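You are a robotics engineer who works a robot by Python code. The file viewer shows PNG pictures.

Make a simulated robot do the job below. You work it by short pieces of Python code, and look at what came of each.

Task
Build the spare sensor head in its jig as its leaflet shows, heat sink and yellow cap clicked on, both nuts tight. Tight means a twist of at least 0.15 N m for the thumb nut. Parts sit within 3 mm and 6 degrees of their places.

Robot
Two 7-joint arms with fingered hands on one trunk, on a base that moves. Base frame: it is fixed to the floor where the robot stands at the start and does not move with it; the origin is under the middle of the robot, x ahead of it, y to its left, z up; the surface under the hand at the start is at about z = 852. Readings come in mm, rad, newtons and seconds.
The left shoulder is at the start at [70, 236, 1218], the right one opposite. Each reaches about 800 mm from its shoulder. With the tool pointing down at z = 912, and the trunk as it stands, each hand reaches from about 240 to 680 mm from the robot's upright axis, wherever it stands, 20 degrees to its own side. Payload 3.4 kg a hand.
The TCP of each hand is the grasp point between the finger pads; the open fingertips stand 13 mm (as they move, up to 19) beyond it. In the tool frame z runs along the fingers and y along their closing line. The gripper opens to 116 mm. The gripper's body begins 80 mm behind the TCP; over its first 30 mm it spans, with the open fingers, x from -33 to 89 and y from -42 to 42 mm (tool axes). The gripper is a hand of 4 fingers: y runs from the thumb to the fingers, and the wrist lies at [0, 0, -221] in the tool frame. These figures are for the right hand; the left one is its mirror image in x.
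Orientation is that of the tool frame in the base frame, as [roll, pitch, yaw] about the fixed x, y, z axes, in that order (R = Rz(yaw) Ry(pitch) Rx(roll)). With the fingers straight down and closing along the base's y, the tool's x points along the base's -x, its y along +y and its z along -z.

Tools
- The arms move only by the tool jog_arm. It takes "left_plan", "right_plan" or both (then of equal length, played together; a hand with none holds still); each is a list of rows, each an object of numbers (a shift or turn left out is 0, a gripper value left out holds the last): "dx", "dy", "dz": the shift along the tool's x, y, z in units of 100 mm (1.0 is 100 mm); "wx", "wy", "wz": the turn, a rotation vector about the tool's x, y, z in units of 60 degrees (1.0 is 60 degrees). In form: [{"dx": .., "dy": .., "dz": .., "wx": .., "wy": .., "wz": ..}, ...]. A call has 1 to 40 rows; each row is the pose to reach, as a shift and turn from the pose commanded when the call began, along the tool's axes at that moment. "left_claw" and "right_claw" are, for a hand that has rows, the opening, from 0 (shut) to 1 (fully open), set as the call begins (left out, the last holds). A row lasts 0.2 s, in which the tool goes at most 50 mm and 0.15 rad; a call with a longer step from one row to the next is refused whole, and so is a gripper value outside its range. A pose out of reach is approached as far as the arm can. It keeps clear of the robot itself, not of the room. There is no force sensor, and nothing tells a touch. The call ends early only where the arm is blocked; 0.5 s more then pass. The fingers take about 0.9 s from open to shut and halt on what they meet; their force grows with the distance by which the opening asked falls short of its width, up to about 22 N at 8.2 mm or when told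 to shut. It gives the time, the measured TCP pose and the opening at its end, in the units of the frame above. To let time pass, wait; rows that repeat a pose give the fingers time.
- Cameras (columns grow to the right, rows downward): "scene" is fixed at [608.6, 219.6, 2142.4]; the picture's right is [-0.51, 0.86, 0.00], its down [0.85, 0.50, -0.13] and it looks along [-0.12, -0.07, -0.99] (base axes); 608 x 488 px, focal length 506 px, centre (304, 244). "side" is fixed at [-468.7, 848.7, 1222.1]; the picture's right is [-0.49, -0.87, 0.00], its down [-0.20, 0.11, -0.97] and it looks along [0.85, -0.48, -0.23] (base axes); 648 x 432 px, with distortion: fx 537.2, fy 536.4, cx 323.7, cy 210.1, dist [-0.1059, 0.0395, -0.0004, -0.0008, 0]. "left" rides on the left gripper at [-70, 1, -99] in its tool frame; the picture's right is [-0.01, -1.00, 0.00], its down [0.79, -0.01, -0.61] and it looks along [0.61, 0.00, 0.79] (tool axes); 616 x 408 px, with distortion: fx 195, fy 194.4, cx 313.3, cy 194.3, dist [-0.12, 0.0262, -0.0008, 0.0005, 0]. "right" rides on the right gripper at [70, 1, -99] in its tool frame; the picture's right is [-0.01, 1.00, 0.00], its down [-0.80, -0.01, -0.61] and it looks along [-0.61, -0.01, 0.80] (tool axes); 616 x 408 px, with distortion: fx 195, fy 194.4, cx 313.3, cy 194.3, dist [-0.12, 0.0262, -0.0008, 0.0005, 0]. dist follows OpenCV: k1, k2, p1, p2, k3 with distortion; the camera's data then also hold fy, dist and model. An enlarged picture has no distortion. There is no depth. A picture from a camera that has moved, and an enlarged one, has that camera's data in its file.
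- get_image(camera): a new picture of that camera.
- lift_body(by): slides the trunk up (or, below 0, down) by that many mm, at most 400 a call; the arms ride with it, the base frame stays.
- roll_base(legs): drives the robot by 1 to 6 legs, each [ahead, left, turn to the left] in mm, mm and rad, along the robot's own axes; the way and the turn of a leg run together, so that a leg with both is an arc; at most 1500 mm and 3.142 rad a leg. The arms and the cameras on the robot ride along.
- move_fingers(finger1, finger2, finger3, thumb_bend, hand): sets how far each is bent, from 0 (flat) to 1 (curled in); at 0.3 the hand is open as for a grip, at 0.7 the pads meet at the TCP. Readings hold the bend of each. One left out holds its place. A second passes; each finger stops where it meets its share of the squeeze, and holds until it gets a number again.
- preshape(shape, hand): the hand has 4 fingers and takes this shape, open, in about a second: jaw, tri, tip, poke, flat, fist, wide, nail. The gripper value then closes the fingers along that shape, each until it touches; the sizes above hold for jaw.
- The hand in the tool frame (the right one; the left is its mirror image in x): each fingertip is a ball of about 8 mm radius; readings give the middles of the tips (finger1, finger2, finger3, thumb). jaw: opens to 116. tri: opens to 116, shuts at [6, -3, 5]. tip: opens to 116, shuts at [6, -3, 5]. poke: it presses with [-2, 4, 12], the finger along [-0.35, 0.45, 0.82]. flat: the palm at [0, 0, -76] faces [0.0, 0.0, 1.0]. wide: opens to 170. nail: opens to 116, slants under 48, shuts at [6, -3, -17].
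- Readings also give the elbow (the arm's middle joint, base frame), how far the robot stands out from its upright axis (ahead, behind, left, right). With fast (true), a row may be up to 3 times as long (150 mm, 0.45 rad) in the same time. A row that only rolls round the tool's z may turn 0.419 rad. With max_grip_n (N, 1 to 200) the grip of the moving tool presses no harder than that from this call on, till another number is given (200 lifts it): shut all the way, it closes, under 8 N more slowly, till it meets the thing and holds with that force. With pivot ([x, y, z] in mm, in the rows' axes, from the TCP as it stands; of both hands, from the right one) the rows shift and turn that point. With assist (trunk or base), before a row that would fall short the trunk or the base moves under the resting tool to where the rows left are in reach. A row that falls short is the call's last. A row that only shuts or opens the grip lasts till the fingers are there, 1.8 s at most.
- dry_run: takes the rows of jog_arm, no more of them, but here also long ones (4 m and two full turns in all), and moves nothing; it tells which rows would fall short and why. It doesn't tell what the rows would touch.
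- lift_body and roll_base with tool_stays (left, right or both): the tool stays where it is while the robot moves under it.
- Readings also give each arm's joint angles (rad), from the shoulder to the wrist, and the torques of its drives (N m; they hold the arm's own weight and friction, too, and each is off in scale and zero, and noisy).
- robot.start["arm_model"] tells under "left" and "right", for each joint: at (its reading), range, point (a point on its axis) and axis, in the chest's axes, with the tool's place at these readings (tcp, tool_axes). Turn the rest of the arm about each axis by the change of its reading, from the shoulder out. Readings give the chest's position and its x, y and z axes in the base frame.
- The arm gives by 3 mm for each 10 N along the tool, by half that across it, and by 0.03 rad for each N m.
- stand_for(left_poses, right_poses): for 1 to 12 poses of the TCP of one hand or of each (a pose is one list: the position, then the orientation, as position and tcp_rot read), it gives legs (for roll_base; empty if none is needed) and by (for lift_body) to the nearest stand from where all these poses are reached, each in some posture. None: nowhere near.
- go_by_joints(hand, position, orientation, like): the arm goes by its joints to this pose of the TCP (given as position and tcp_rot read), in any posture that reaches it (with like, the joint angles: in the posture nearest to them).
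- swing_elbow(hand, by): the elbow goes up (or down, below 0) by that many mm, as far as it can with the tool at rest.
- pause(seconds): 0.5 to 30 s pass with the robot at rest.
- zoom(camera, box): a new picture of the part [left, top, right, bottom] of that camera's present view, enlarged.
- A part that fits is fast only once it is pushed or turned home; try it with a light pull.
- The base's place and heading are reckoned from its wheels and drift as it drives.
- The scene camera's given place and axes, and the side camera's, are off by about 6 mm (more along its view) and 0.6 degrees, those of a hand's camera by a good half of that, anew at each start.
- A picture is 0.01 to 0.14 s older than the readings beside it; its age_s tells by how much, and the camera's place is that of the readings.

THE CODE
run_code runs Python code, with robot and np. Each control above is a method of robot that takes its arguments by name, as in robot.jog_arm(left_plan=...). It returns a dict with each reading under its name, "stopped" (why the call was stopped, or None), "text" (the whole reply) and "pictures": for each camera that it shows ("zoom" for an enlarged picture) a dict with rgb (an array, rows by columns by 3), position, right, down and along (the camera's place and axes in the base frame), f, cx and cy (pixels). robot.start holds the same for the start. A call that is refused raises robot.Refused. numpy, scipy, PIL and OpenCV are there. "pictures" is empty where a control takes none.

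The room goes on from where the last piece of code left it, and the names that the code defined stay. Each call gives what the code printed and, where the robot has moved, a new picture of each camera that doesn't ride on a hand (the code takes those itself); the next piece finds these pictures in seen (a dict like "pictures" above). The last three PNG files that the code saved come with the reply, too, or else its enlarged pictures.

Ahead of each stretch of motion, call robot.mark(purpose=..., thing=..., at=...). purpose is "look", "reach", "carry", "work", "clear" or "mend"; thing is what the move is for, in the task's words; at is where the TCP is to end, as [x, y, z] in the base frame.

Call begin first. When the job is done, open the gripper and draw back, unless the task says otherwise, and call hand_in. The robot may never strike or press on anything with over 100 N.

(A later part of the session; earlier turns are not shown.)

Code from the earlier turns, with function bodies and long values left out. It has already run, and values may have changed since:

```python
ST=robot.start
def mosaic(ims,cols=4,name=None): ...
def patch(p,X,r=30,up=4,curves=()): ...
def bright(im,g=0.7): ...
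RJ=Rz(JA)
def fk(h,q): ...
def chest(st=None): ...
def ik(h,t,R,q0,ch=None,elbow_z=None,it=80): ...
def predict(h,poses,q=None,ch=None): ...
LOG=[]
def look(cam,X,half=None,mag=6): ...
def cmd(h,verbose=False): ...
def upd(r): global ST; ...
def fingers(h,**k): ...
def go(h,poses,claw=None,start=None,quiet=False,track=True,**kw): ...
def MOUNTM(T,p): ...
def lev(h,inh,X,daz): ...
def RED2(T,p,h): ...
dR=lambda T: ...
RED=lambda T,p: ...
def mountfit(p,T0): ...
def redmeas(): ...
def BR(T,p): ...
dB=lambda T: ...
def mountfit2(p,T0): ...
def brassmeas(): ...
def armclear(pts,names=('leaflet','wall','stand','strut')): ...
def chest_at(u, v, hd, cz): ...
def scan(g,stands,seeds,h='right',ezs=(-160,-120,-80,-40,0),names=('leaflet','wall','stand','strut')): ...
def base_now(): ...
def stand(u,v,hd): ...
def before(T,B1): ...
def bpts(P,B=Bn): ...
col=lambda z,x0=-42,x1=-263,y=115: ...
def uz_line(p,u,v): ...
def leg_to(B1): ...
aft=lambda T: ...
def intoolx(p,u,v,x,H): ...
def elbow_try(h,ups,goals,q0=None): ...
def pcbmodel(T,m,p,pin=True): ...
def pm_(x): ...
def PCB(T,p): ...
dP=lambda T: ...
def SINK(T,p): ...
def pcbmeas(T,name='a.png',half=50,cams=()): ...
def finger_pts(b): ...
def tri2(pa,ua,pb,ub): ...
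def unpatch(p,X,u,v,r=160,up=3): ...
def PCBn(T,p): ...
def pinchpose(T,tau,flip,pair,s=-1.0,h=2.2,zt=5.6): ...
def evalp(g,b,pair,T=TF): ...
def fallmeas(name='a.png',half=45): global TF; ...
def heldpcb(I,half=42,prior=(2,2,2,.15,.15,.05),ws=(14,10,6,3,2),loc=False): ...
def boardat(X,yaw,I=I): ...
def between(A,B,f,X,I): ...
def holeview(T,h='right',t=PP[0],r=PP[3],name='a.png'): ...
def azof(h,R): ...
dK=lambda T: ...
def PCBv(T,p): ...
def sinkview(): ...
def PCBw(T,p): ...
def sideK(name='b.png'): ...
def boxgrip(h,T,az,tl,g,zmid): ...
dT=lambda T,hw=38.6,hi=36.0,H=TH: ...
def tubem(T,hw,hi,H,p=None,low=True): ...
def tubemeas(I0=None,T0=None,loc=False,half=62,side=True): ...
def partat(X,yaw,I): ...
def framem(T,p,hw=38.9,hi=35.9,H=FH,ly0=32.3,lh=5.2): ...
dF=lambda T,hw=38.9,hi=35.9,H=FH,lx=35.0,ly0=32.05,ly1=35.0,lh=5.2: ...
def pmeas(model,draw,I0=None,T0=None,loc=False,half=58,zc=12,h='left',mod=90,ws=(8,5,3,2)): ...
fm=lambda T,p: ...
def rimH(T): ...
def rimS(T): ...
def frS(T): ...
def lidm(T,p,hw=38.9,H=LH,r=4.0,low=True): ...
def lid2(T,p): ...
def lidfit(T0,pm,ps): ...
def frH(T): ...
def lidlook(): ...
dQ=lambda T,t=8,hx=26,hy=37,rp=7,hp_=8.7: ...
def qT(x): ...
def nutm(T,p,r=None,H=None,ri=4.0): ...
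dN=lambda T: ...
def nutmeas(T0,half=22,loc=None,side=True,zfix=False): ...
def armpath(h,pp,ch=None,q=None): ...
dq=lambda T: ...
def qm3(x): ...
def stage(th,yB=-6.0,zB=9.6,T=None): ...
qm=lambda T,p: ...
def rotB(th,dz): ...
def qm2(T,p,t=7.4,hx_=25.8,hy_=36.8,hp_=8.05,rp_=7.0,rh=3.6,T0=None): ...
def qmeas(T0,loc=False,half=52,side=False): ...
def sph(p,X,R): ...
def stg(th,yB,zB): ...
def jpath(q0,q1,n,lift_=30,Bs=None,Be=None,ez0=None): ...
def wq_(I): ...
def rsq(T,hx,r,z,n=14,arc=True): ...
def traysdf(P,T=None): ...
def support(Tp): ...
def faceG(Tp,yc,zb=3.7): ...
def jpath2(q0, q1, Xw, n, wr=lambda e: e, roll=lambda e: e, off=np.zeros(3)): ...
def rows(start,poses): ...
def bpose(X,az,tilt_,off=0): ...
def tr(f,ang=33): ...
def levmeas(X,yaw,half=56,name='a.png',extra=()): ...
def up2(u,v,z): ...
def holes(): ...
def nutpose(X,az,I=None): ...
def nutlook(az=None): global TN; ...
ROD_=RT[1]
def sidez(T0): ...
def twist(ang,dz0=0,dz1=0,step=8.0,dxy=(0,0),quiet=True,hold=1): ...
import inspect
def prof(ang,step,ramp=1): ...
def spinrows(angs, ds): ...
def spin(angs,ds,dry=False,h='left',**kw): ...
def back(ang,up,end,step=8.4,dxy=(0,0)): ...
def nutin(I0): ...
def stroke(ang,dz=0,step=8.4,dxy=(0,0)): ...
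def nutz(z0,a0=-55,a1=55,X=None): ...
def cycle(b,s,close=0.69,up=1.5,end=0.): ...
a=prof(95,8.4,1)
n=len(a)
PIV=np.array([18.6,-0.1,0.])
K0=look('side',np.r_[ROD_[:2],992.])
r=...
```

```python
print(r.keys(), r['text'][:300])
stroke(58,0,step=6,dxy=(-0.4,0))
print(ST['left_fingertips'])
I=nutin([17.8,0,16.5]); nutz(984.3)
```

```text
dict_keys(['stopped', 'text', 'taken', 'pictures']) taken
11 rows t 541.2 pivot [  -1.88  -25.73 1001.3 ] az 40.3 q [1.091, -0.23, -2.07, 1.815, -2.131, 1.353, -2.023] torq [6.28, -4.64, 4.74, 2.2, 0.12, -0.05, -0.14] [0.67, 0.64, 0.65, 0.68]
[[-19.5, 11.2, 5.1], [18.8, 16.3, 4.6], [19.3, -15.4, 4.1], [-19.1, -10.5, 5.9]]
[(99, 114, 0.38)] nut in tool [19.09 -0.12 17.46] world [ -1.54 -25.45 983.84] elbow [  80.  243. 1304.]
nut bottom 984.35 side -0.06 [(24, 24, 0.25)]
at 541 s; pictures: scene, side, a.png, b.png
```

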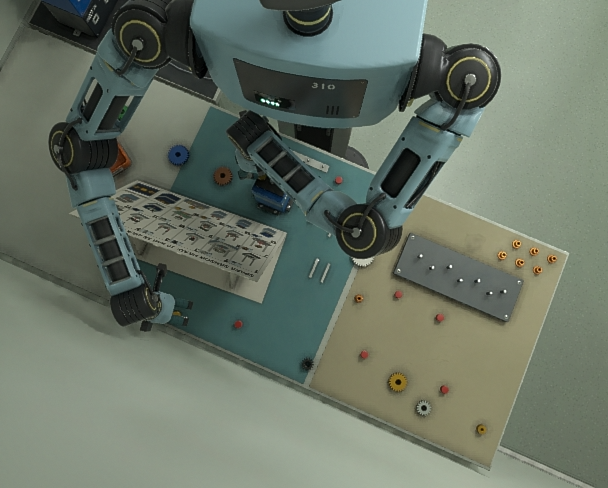

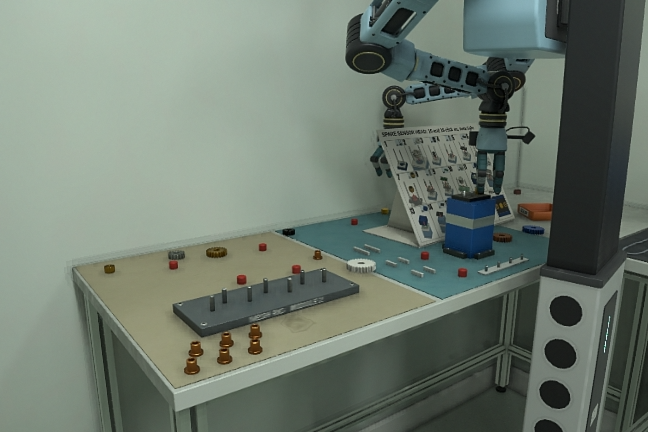

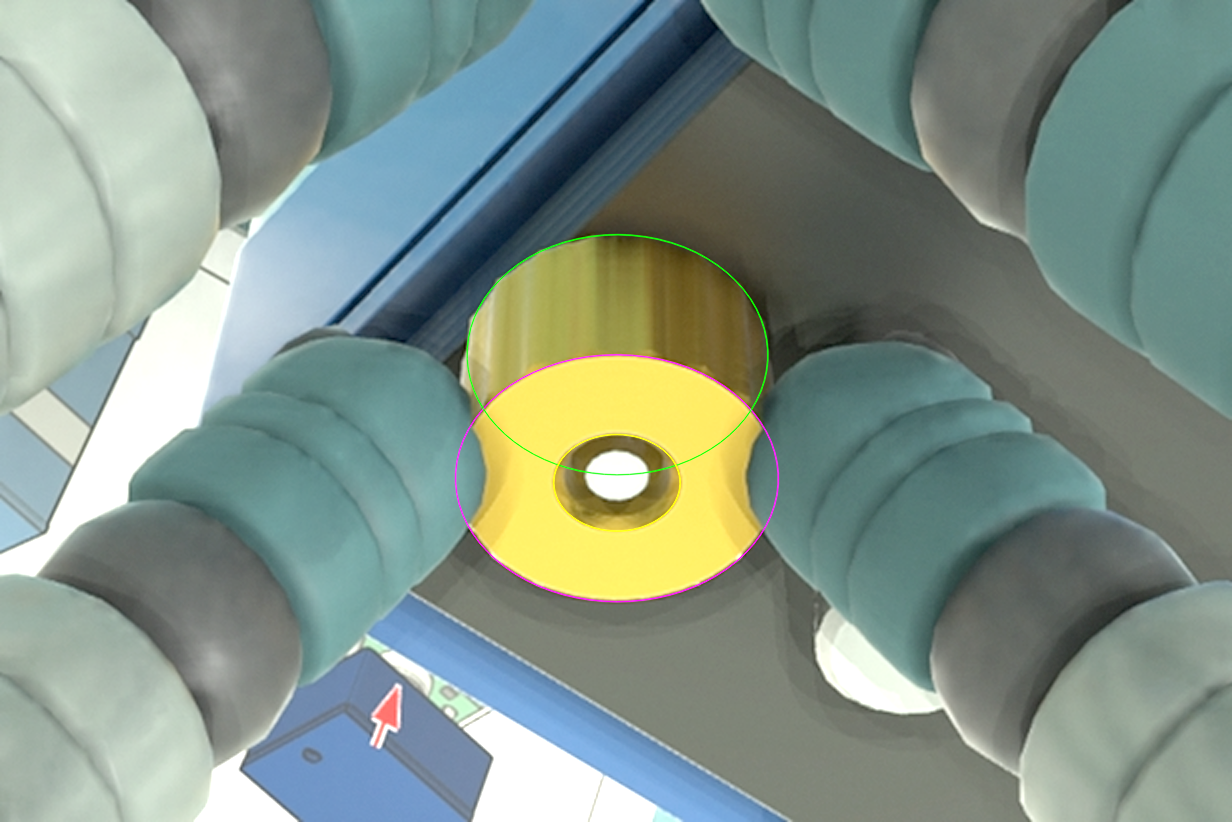

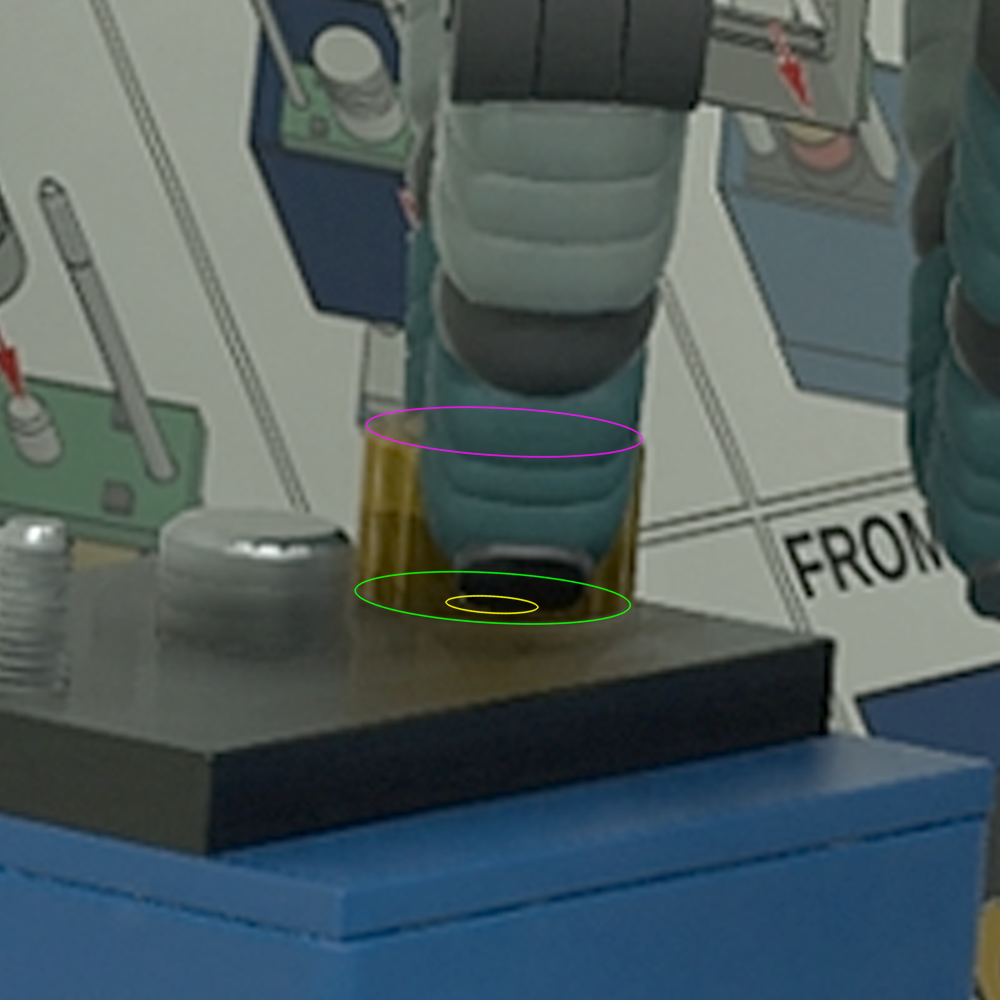

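```python
import re,collections
c=collections.Counter()
for h,p,s in LOG:
    for l in s.get('text','').split('\n'):
        k=l.split(':')[0]
        c[k[:90]]+=1
print([k for k in c if c[k]<len(LOG)*0.9][:40])
print(ST['text'][:900])
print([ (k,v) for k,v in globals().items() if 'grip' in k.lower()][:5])
print(robot.start.keys())
print(robot.start['text'][:1500] if 'text' in robot.start else '')
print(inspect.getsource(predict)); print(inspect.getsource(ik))
```

```text
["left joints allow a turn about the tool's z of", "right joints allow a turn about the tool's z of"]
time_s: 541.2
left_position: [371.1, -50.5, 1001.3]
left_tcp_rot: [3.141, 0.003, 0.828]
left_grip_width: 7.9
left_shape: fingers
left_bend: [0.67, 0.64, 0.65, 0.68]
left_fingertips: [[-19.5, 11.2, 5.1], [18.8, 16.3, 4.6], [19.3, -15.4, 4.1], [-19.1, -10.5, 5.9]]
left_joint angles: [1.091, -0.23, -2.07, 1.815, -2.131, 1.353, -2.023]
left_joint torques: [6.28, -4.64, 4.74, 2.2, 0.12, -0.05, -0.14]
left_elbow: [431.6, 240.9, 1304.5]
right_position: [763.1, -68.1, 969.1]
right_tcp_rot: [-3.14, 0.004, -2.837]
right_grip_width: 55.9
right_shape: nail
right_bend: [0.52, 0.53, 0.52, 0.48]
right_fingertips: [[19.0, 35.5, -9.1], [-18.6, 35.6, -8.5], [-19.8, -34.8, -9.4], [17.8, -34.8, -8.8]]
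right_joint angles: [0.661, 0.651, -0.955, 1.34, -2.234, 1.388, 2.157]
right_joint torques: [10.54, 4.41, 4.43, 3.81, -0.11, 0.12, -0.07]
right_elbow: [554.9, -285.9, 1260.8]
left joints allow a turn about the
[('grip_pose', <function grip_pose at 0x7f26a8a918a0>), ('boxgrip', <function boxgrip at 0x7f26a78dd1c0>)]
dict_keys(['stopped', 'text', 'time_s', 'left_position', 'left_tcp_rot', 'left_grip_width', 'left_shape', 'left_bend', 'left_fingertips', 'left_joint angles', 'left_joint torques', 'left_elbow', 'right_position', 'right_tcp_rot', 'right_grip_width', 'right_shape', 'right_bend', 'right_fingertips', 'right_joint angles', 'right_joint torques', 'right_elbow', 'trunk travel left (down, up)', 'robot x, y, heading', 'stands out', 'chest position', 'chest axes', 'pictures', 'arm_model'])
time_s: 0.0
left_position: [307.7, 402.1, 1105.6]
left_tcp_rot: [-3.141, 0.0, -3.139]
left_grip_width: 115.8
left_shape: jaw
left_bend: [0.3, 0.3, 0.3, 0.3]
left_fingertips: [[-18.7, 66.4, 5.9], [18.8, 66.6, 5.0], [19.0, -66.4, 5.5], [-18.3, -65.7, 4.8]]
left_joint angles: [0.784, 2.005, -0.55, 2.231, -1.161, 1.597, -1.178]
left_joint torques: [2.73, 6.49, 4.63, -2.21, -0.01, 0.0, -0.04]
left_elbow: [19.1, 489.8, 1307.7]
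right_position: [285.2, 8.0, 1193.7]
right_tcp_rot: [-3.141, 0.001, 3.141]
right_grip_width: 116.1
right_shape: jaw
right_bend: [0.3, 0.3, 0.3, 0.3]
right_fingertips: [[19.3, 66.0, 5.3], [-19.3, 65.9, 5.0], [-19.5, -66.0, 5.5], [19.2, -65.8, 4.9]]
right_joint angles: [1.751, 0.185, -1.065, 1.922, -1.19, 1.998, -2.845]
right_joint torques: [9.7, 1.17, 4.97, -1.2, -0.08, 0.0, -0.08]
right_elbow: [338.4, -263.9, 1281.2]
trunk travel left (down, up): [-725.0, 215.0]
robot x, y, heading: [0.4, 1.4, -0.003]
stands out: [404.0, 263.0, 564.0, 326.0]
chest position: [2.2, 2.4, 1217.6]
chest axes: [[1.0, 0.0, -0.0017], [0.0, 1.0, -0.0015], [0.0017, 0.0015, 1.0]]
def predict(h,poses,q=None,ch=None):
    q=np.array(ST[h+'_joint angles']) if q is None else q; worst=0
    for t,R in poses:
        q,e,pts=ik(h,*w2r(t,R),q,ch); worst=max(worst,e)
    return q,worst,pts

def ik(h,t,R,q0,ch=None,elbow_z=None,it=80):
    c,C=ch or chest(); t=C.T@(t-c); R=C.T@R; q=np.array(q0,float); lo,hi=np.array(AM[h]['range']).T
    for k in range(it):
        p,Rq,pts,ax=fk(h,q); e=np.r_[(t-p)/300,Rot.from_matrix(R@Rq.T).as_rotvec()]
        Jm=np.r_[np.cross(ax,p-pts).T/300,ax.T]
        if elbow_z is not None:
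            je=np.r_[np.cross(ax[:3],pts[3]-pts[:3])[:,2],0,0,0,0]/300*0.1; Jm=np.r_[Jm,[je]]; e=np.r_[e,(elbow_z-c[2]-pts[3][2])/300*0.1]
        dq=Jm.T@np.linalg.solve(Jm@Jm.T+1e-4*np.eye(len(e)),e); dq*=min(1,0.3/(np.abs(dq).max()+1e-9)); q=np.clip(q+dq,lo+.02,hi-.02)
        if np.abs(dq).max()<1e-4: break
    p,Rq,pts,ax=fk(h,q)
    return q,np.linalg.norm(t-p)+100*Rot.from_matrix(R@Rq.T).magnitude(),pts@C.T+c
at 541 s; pictures: none, as the robot has not moved
```

```python
import linecache
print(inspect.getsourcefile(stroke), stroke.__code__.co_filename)
pre=re.sub(r'\d+','',stroke.__code__.co_filename)
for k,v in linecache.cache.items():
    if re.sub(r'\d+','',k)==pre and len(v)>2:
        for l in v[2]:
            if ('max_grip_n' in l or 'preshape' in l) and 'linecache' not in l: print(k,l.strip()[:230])
```

```text
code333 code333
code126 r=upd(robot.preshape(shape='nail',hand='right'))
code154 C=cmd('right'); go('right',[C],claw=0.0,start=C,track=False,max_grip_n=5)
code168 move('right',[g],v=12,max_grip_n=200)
at 541 s; pictures: none, as the robot has not moved
```

```python
K1=look('side',np.r_[ROD_[:2],992.])
fingers('left',finger2=0.605,finger3=0.605)
a=prof(93,8.4,1); n=len(a); spin(a,[[0.2*k/(n-1),0,1.3*k/(n-1)] for k in range(n)])
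I=nutin([18.3,0,15.3]); print(ST['left_fingertips'])
K2=look('side',np.r_[ROD_[:2],992.])
mosaic([bright(patch(k,np.r_[ROD_[:2],992.],r=45,up=8,curves=[])) for k in (K0,K2)],2,'b.png')
```

```text
t 542.3 bend [0.67, 0.6, 0.6, 0.68] tips [[-19.5, 11.2, 5.1], [19.3, 22.7, 4.7], [19.4, -23.0, 5.3], [-19.1, -10.5, 5.9]] w 7.9
13 rows t 545.3 pivot [ -2.36 -25.65 999.48] az 132.9 q [0.815, -0.103, -1.855, 1.752, -2.34, 1.557, -0.661] torq [5.07, -5.93, 4.12, 2.86, -0.1, 0.04, -0.04] [0.67, 0.6, 0.6, 0.68]
[(113, 114, 0.25)] nut in tool [17.71  0.81 15.45] world [ -1.13 -25.71 984.03] elbow [  36.  266. 1244.]
[[-19.5, 11.2, 5.1], [19.3, 22.7, 4.7], [19.4, -23.0, 5.3], [-19.1, -10.5, 5.9]]
at 545 s; pictures: scene, side, a.png, b.png
```

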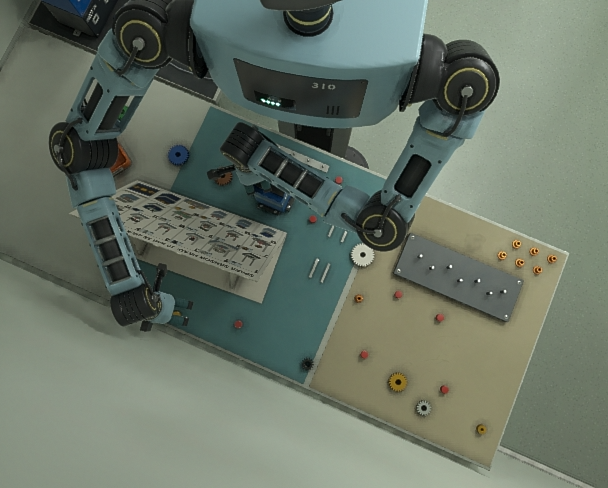

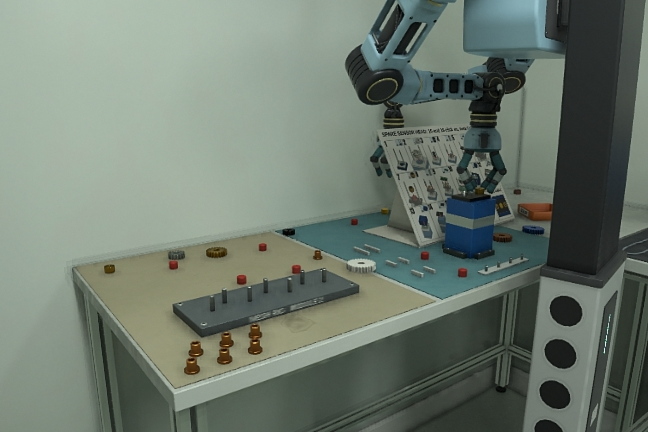

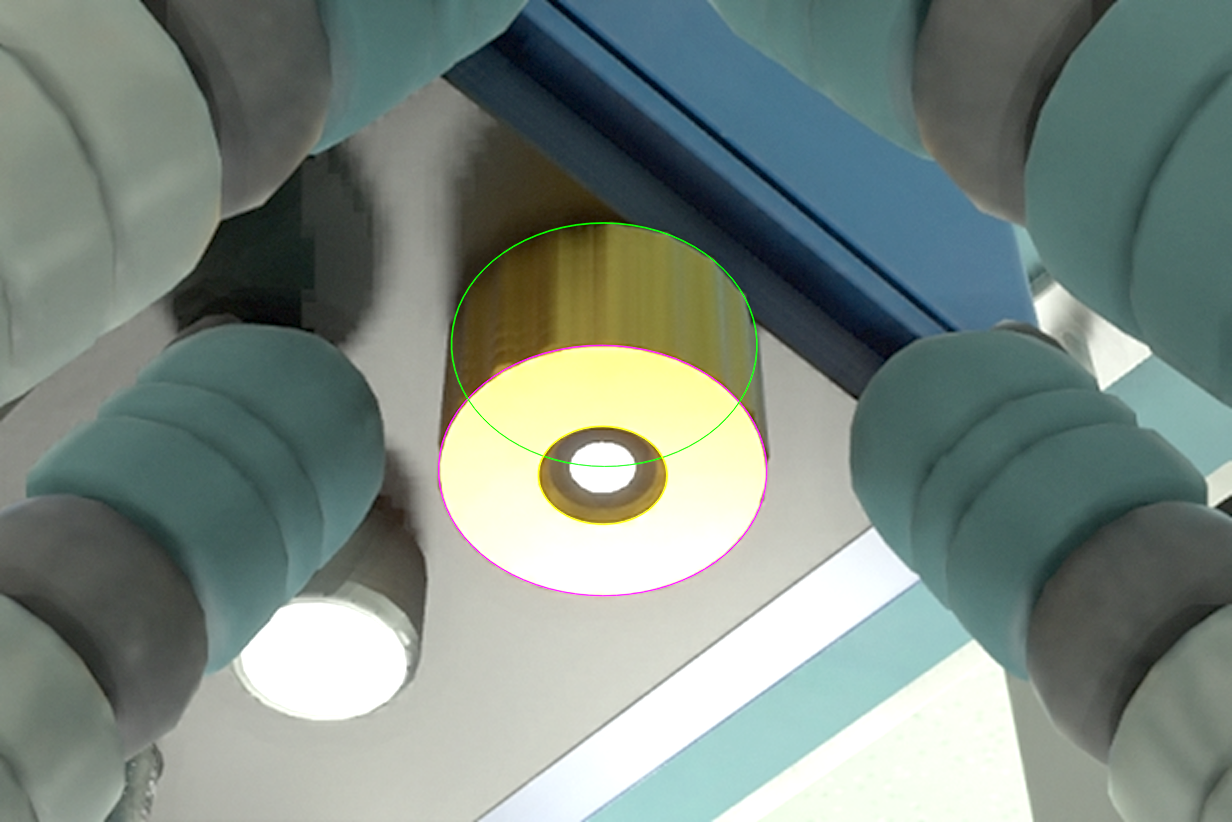

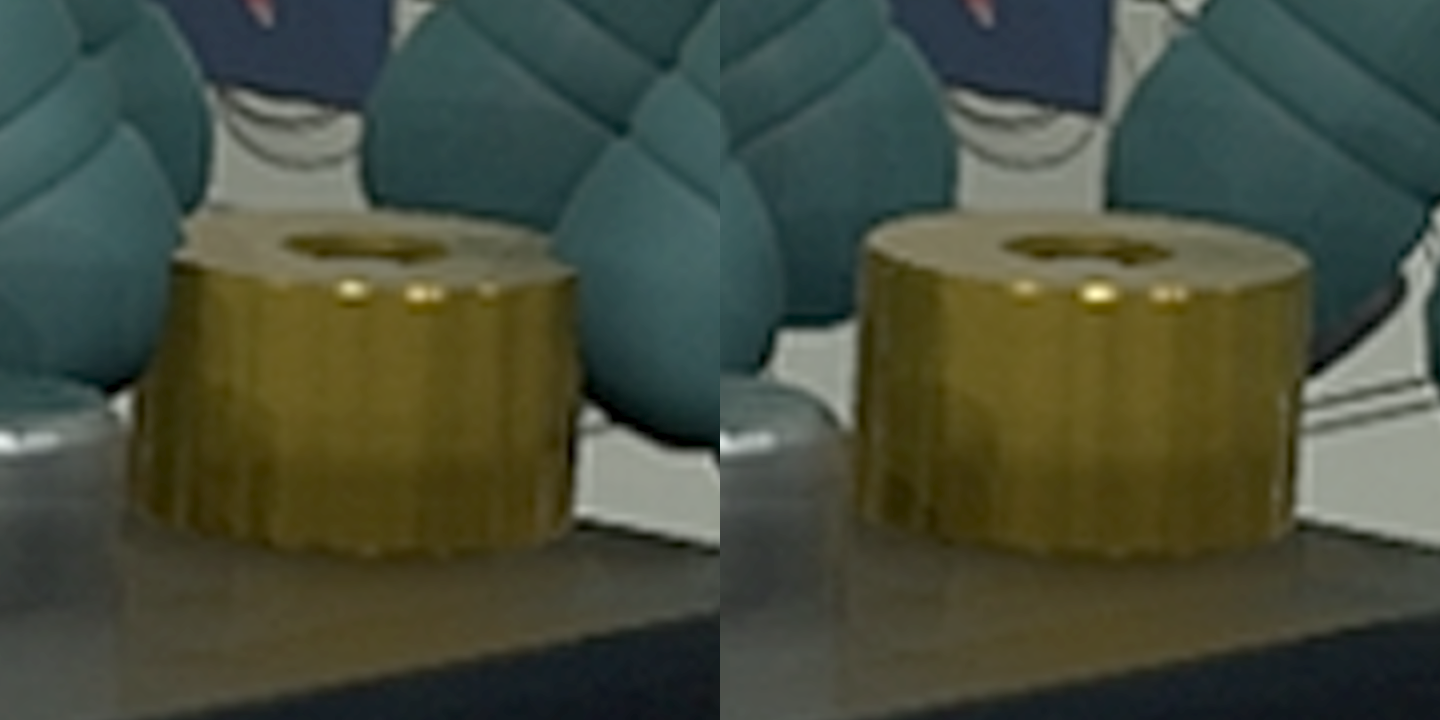

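```python
spin([0,0],[[-0.6,0.4,-0.7],[-1.1,0.75,-1.3]])
C=cmd('left'); go('left',[C],claw=0.0,start=C,track=False,max_grip_n=200)
print(ST['left_fingertips'],ST['left_bend'],ST['left_shape'],ST['left_joint torques'])
I=nutin([18.8,0,16.7]); KL2=look('left',np.r_[ROD_[:2],992.],half=26)
```

```text
2 rows t 546.0 pivot [  -0.56  -24.84 1000.65] az 132.8 q [0.819, -0.103, -1.852, 1.756, -2.337, 1.56, -0.661] torq [5.99, -5.66, 4.31, 3.35, 0.03, 0.08, -0.04] [0.67, 0.6, 0.6, 0.68]
left 1 rows t=547.2 at [  12.16  -38.43 1000.44] err [-0.36  0.43 -0.46] mm [ 0.06 -0.05 -0.17] deg grip 1.3 elbow [  37.  264. 1247.] chest 1434.7 q [ 0.82 -0.1  -1.85  1.76 -2.34  1.56 -0.66]
[[-19.6, 5.5, 4.9], [19.3, 14.8, 3.5], [18.8, -15.6, 3.4], [-18.6, -4.6, 4.0]] [0.71, 0.65, 0.65, 0.7] jaw [5.35, -5.32, 4.42, 3.26, -0.05, 0.0, -0.04]
[(95, 114, 0.27)] nut in tool [18.48  0.03 16.84] world [ -0.38 -24.87 983.59] elbow [  37.  264. 1247.]
at 547 s; pictures: scene, side, a.png, b.png
```

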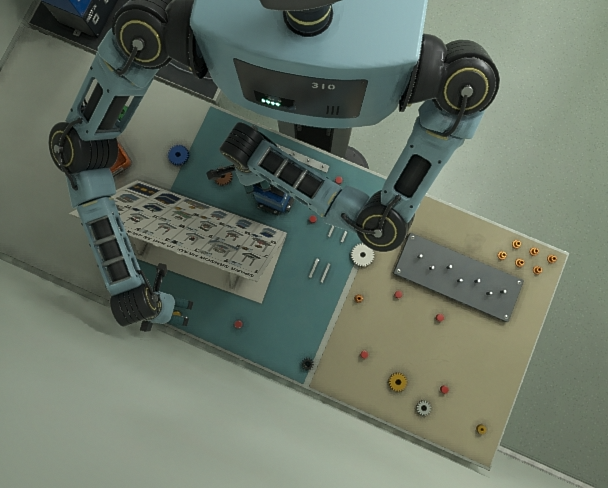

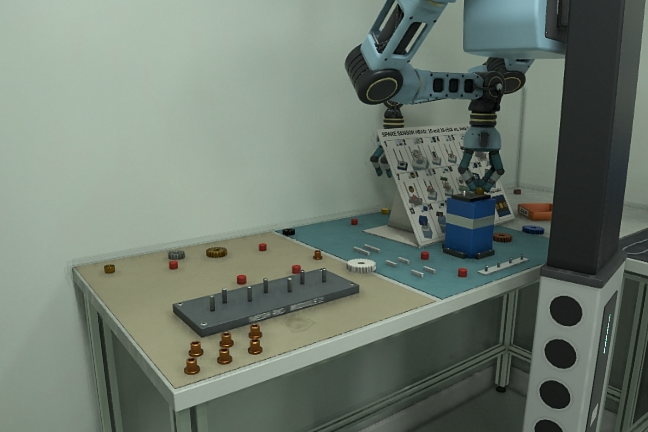

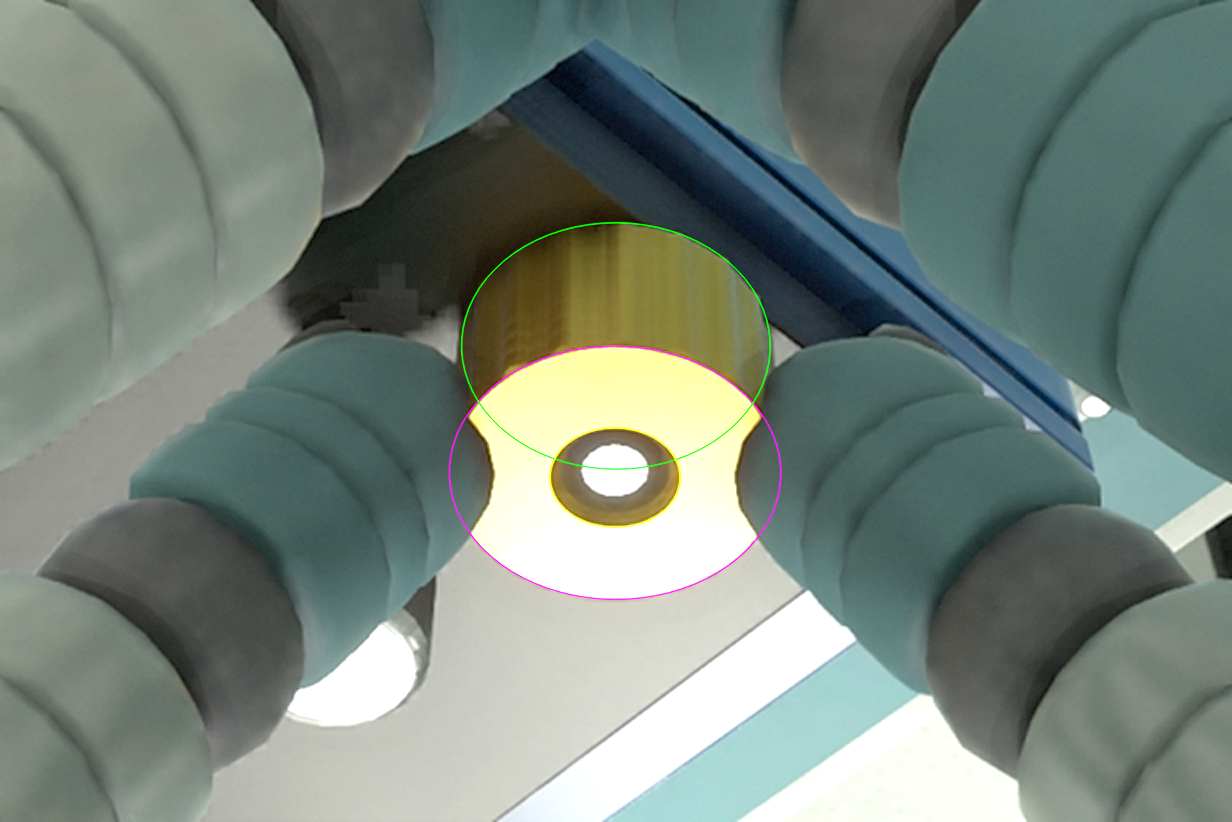

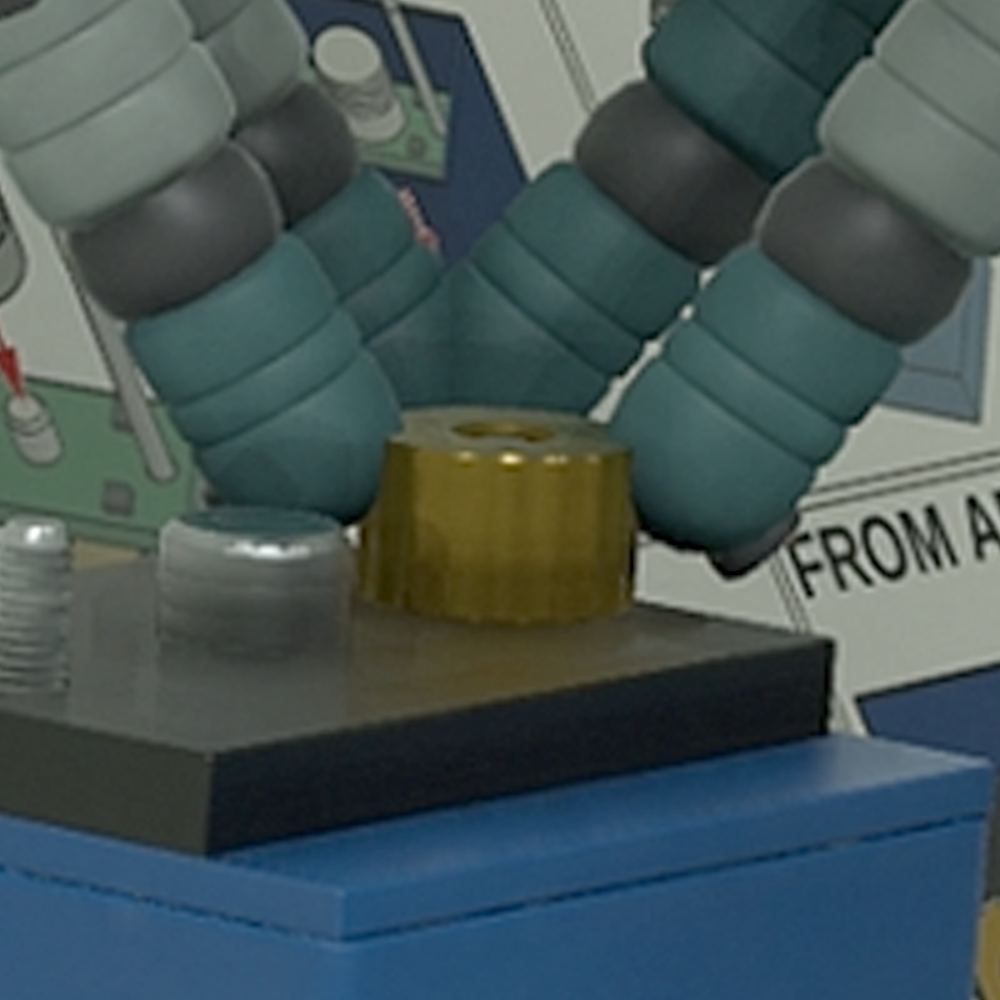

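```python
t0=np.array(ST['left_joint torques'])
def vforce(dt):
    q=np.array(ST['left_joint angles']); p,Rq,pts,ax=fk('left',q); c,Cc=chest()
    X=p+Rq@(PIV+[0,0,4]); Jm=np.r_[np.cross(ax,X-pts).T/1000,ax.T]   # 6x7
    A=Jm.T[:,[0,1,2,5]]; w=1/np.array([.5,.5,.4,.35,.1,.12,.03])
    x=np.linalg.lstsq(A*w[:,None],dt*w,rcond=None)[0]; return (RJ.T@Cc@x[:3]).round(1), round(float(x[3]),3)
spin([0],[[0,0,4.0]]); print(vforce(np.array(ST['left_joint torques'])-t0),ST['left_fingertips'])
I=nutin([18.5,0,15.5])
upd(robot.pause(seconds=1.0)); print(ST['time_s'],vforce(np.array(ST['left_joint torques'])-t0),ST['left_joint torques'],ST['left_fingertips'])
I=nutin([18.5,0,15.0])
```

```text
1 rows t 547.8 pivot [  0.37 -25.66 999.85] az 132.9 q [0.817, -0.105, -1.854, 1.747, -2.335, 1.557, -0.665] torq [5.41, -4.21, 3.18, 1.59, -0.2, -0.07, -0.11] [0.71, 0.65, 0.65, 0.7]
(array([ 0.5, -0. , -6.2]), -0.062) [[-19.6, 5.5, 4.9], [19.3, 14.8, 3.5], [18.8, -15.6, 3.4], [-18.6, -4.6, 4.0]]
[(97, 114, 0.29)] nut in tool [18.59 -0.05 15.83] world [  0.38 -25.63 984.03] elbow [  37.  264. 1247.]
548.8 (array([ 1.1, -0.3, -6. ]), -0.04) [5.57, -4.02, 3.23, 1.9, -0.4, -0.12, -0.09] [[-19.6, 5.5, 4.9], [19.3, 14.8, 3.5], [18.8, -15.6, 3.4], [-18.6, -4.6, 4.0]]
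[(96, 114, 0.28)] nut in tool [18.67 -0.14 15.77] world [  0.35 -25.62 984.02] elbow [  37.  264. 1247.]
at 549 s; pictures: scene, side, a.png, b.png
```

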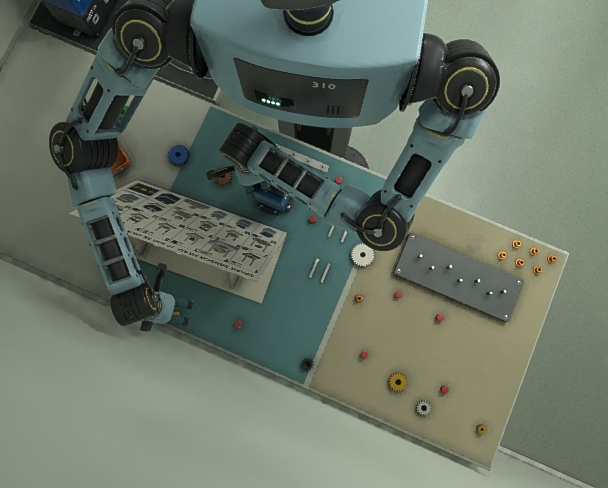

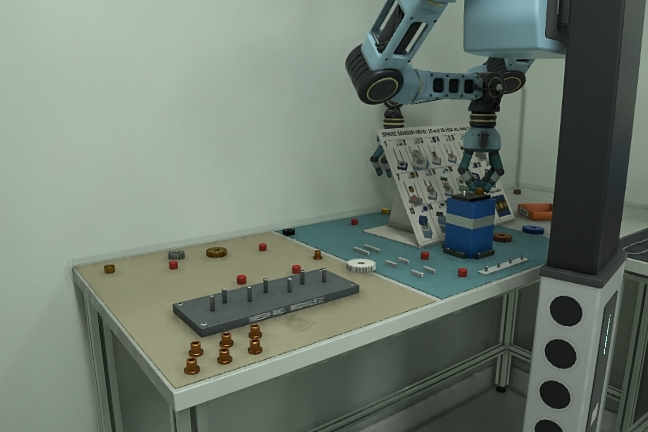

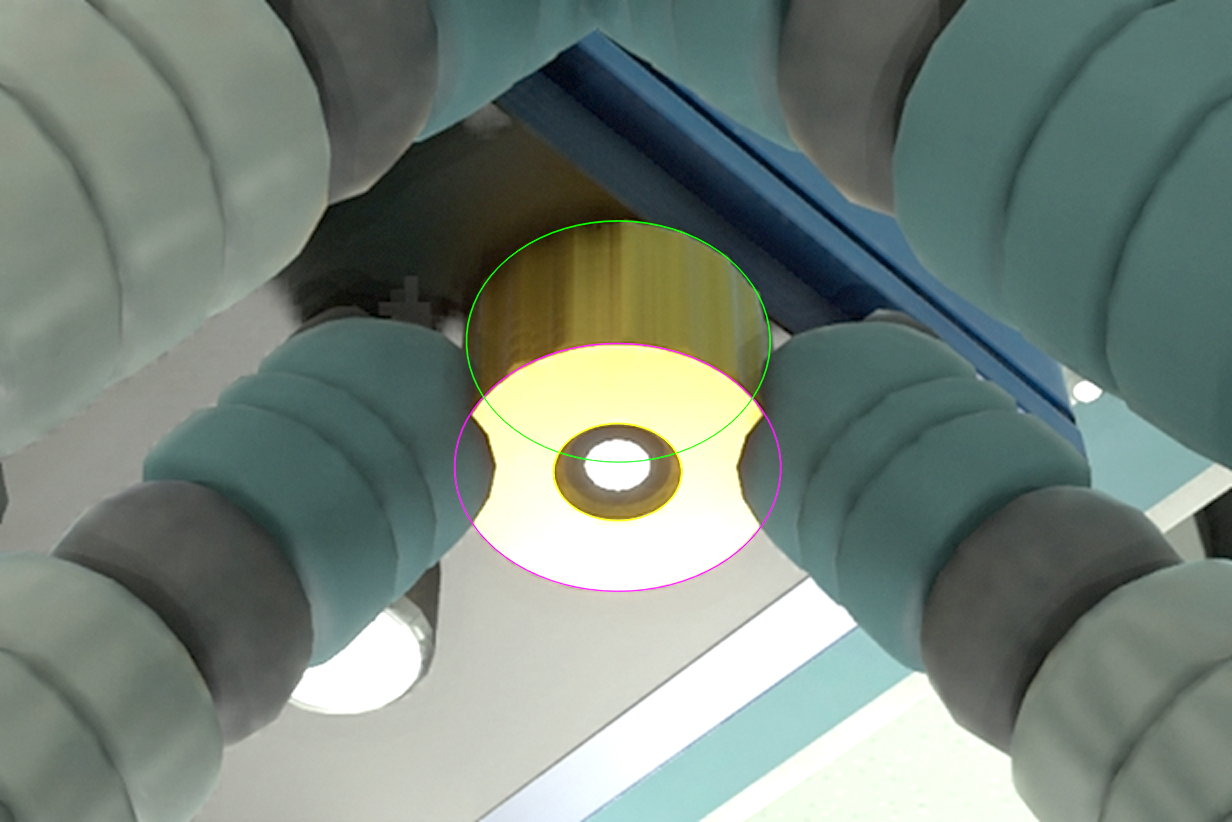

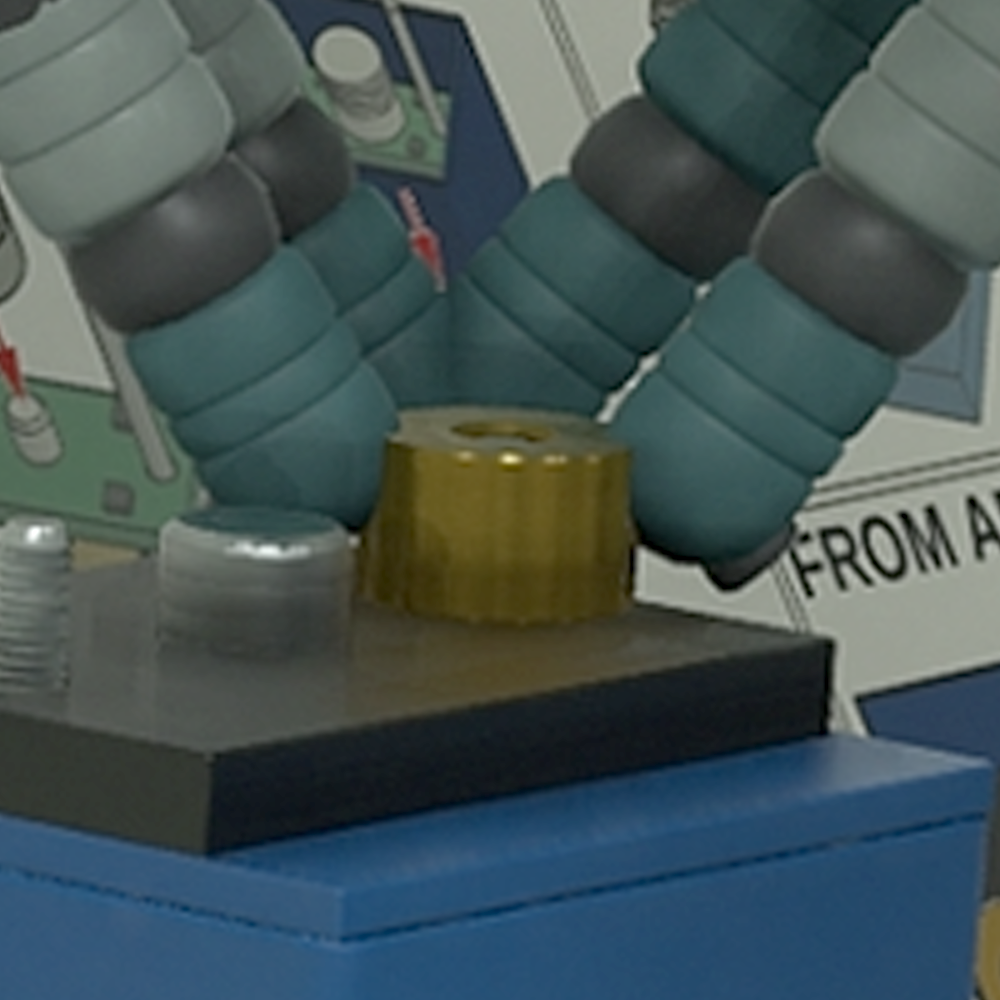

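```python
PIV=np.array([18.7,0.,0.])
spin([-2,-7,-13,-19,-25],[[0,0,-1.2],[0,0,-2.0],[0,0,-2.0],[0,0,-2.0],[0,0,-2.0]])
print(vforce(np.array(ST['left_joint torques'])-t0),ST['left_fingertips'])
I=nutin([18.5,0,15.0])
K3=look('side',np.r_[ROD_[:2],992.])
mosaic([bright(patch(k,np.r_[ROD_[:2],992.],r=45,up=8,curves=[])) for k in (K2,K3)],2,'b.png')
```

```text
5 rows t 550.3 pivot [ -1.2  -26.16 999.19] az 108.3 q [0.885, -0.145, -1.915, 1.745, -2.278, 1.504, -1.028] torq [5.98, -3.98, 3.3, 2.34, 0.0, 0.03, -0.14] [0.71, 0.65, 0.65, 0.7]
(array([ 0.1,  0.8, -4.1]), -0.092) [[-19.6, 5.5, 4.9], [19.3, 14.8, 3.5], [18.8, -15.6, 3.4], [-18.6, -4.6, 4.0]]
[(95, 114, 0.28)] nut in tool [19.86  0.02 15.48] world [ -1.58 -25.08 983.71] elbow [  51.  254. 1263.]
at 550 s; pictures: scene, side, a.png, b.png
```

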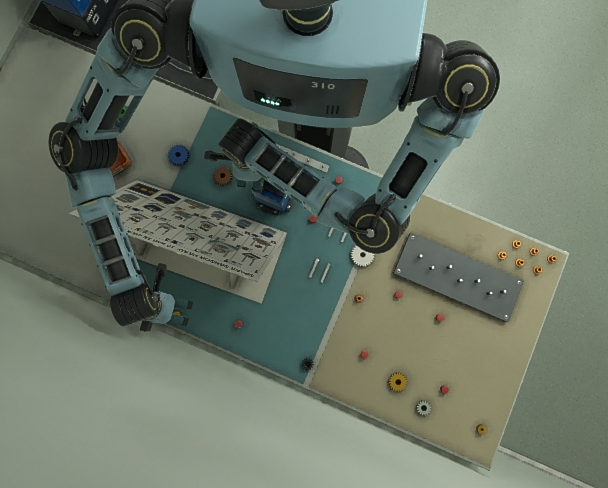

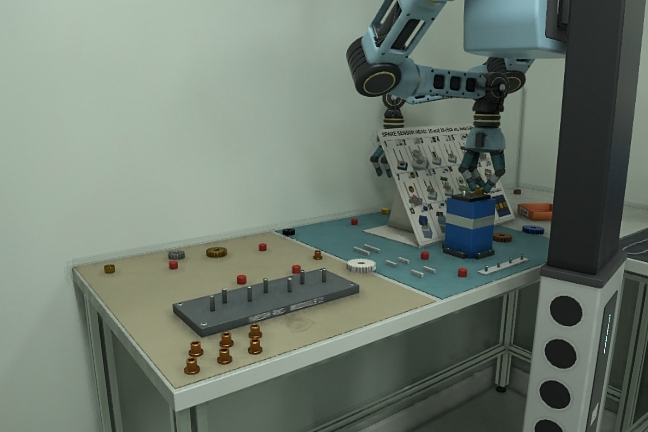

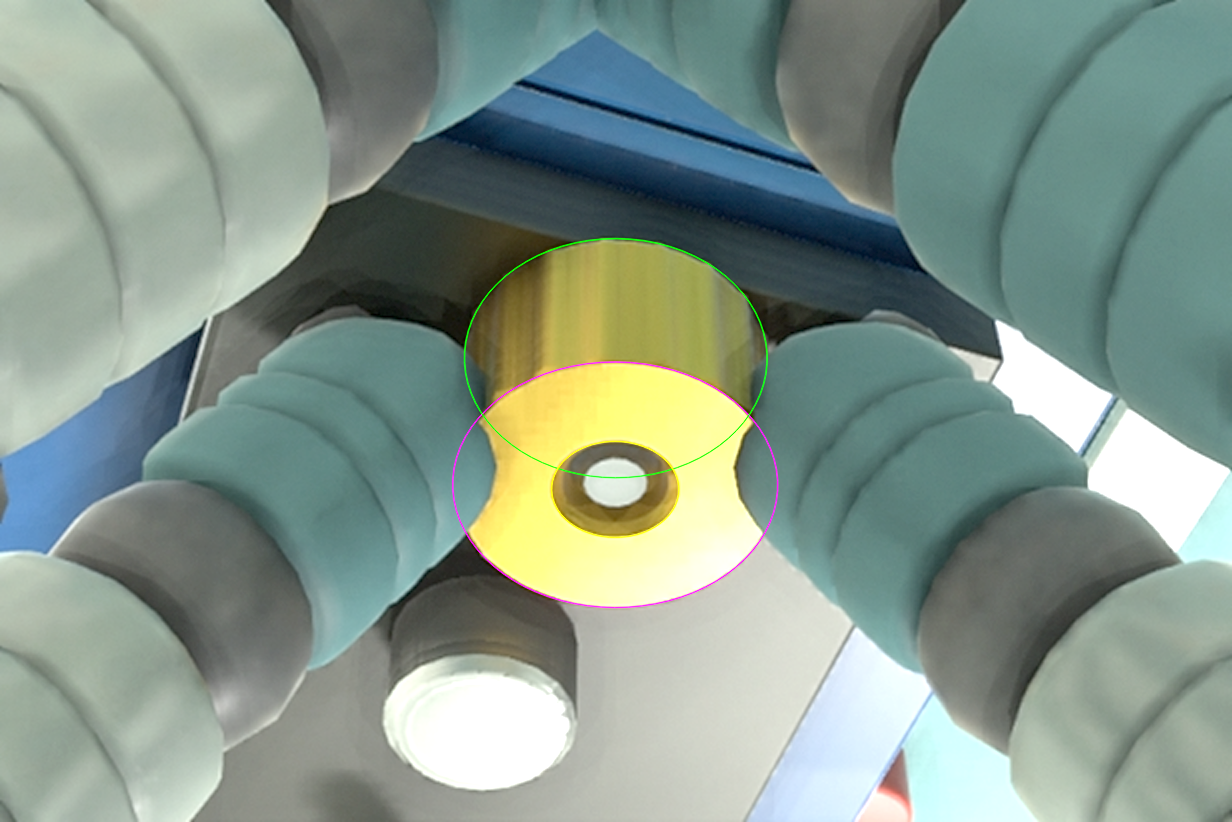

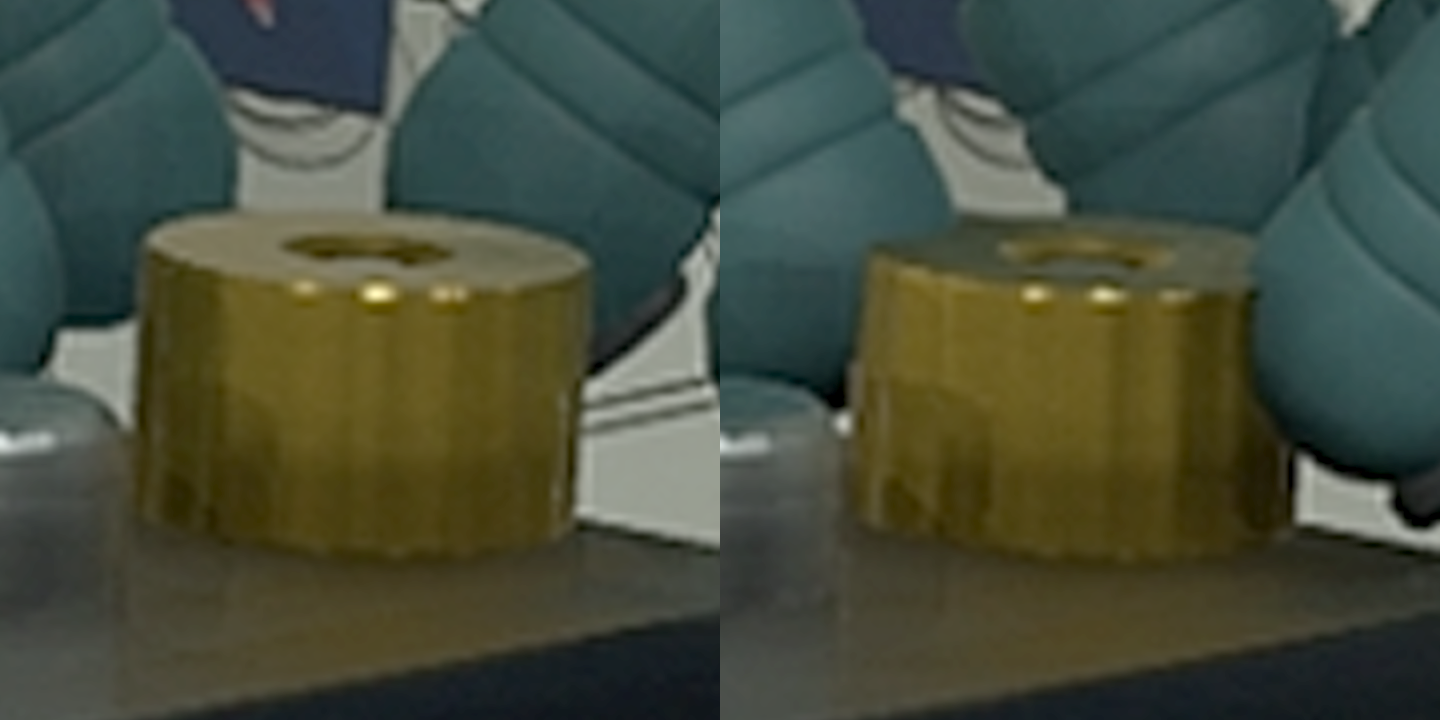

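```python
t1=np.array([5.7,-5.3,4.35,3.0,-0.05,0.0,-0.045])
z0=I[0][2]
for k in range(3):
    spin([0],[[0,0,2.5]]); I=nutin([19.8,0,I[0][2]]); print('  F',vforce(np.array(ST['left_joint torques'])-t1),'cmd',2.5*(k+1),'moved %.2f'%(z0-I[0][2]),ST['left_fingertips'][1:3])
    if I[0][2]<14.0: break
```

```text
1 rows t 550.8 pivot [ -1.09 -26.07 998.67] az 108.2 q [0.885, -0.145, -1.915, 1.744, -2.278, 1.501, -1.031] torq [5.11, -2.92, 2.28, 1.13, -0.12, 0.23, -0.19] [0.71, 0.65, 0.65, 0.7]
[(97, 114, 0.32)] nut in tool [19.83 -0.11 15.16] world [ -1.57 -25.06 983.51] elbow [  51.  254. 1263.]
  F (array([ 0.4,  1.5, -8.2]), -0.127) cmd 2.5 moved 0.33 [[19.3, 14.8, 3.5], [18.8, -15.6, 3.4]]
1 rows t 551.2 pivot [ -0.29 -27.7  998.29] az 108.2 q [0.883, -0.147, -1.916, 1.737, -2.276, 1.499, -1.033] torq [4.72, -1.96, 1.15, 0.25, -0.07, 0.27, -0.16] [0.71, 0.65, 0.65, 0.7]
[(98, 114, 0.29)] nut in tool [19.99 -0.14 14.07] world [ -0.86 -26.52 984.22] elbow [  51.  254. 1263.]
  F (array([  0.1,   2.1, -12.3]), -0.098) cmd 5.0 moved 1.42 [[19.3, 14.8, 3.5], [18.8, -15.6, 3.4]]
1 rows t 551.7 pivot [  0.14 -27.93 997.28] az 108.1 q [0.883, -0.148, -1.916, 1.733, -2.276, 1.499, -1.037] torq [4.43, 0.24, -0.27, -0.16, 0.04, 0.32, -0.1] [0.71, 0.66, 0.65, 0.7]
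[(97, 114, 0.3)] nut in tool [20.11 -0.39 13.65] world [ -0.74 -26.7  983.64] elbow [  49.  255. 1258.]
  F (array([ -0.5,   3.1, -17. ]), -0.042) cmd 7.5 moved 1.83 [[19.3, 14.8, 3.5], [18.8, -15.6, 3.4]]
at 552 s; pictures: scene, side, a.png, b.png
```

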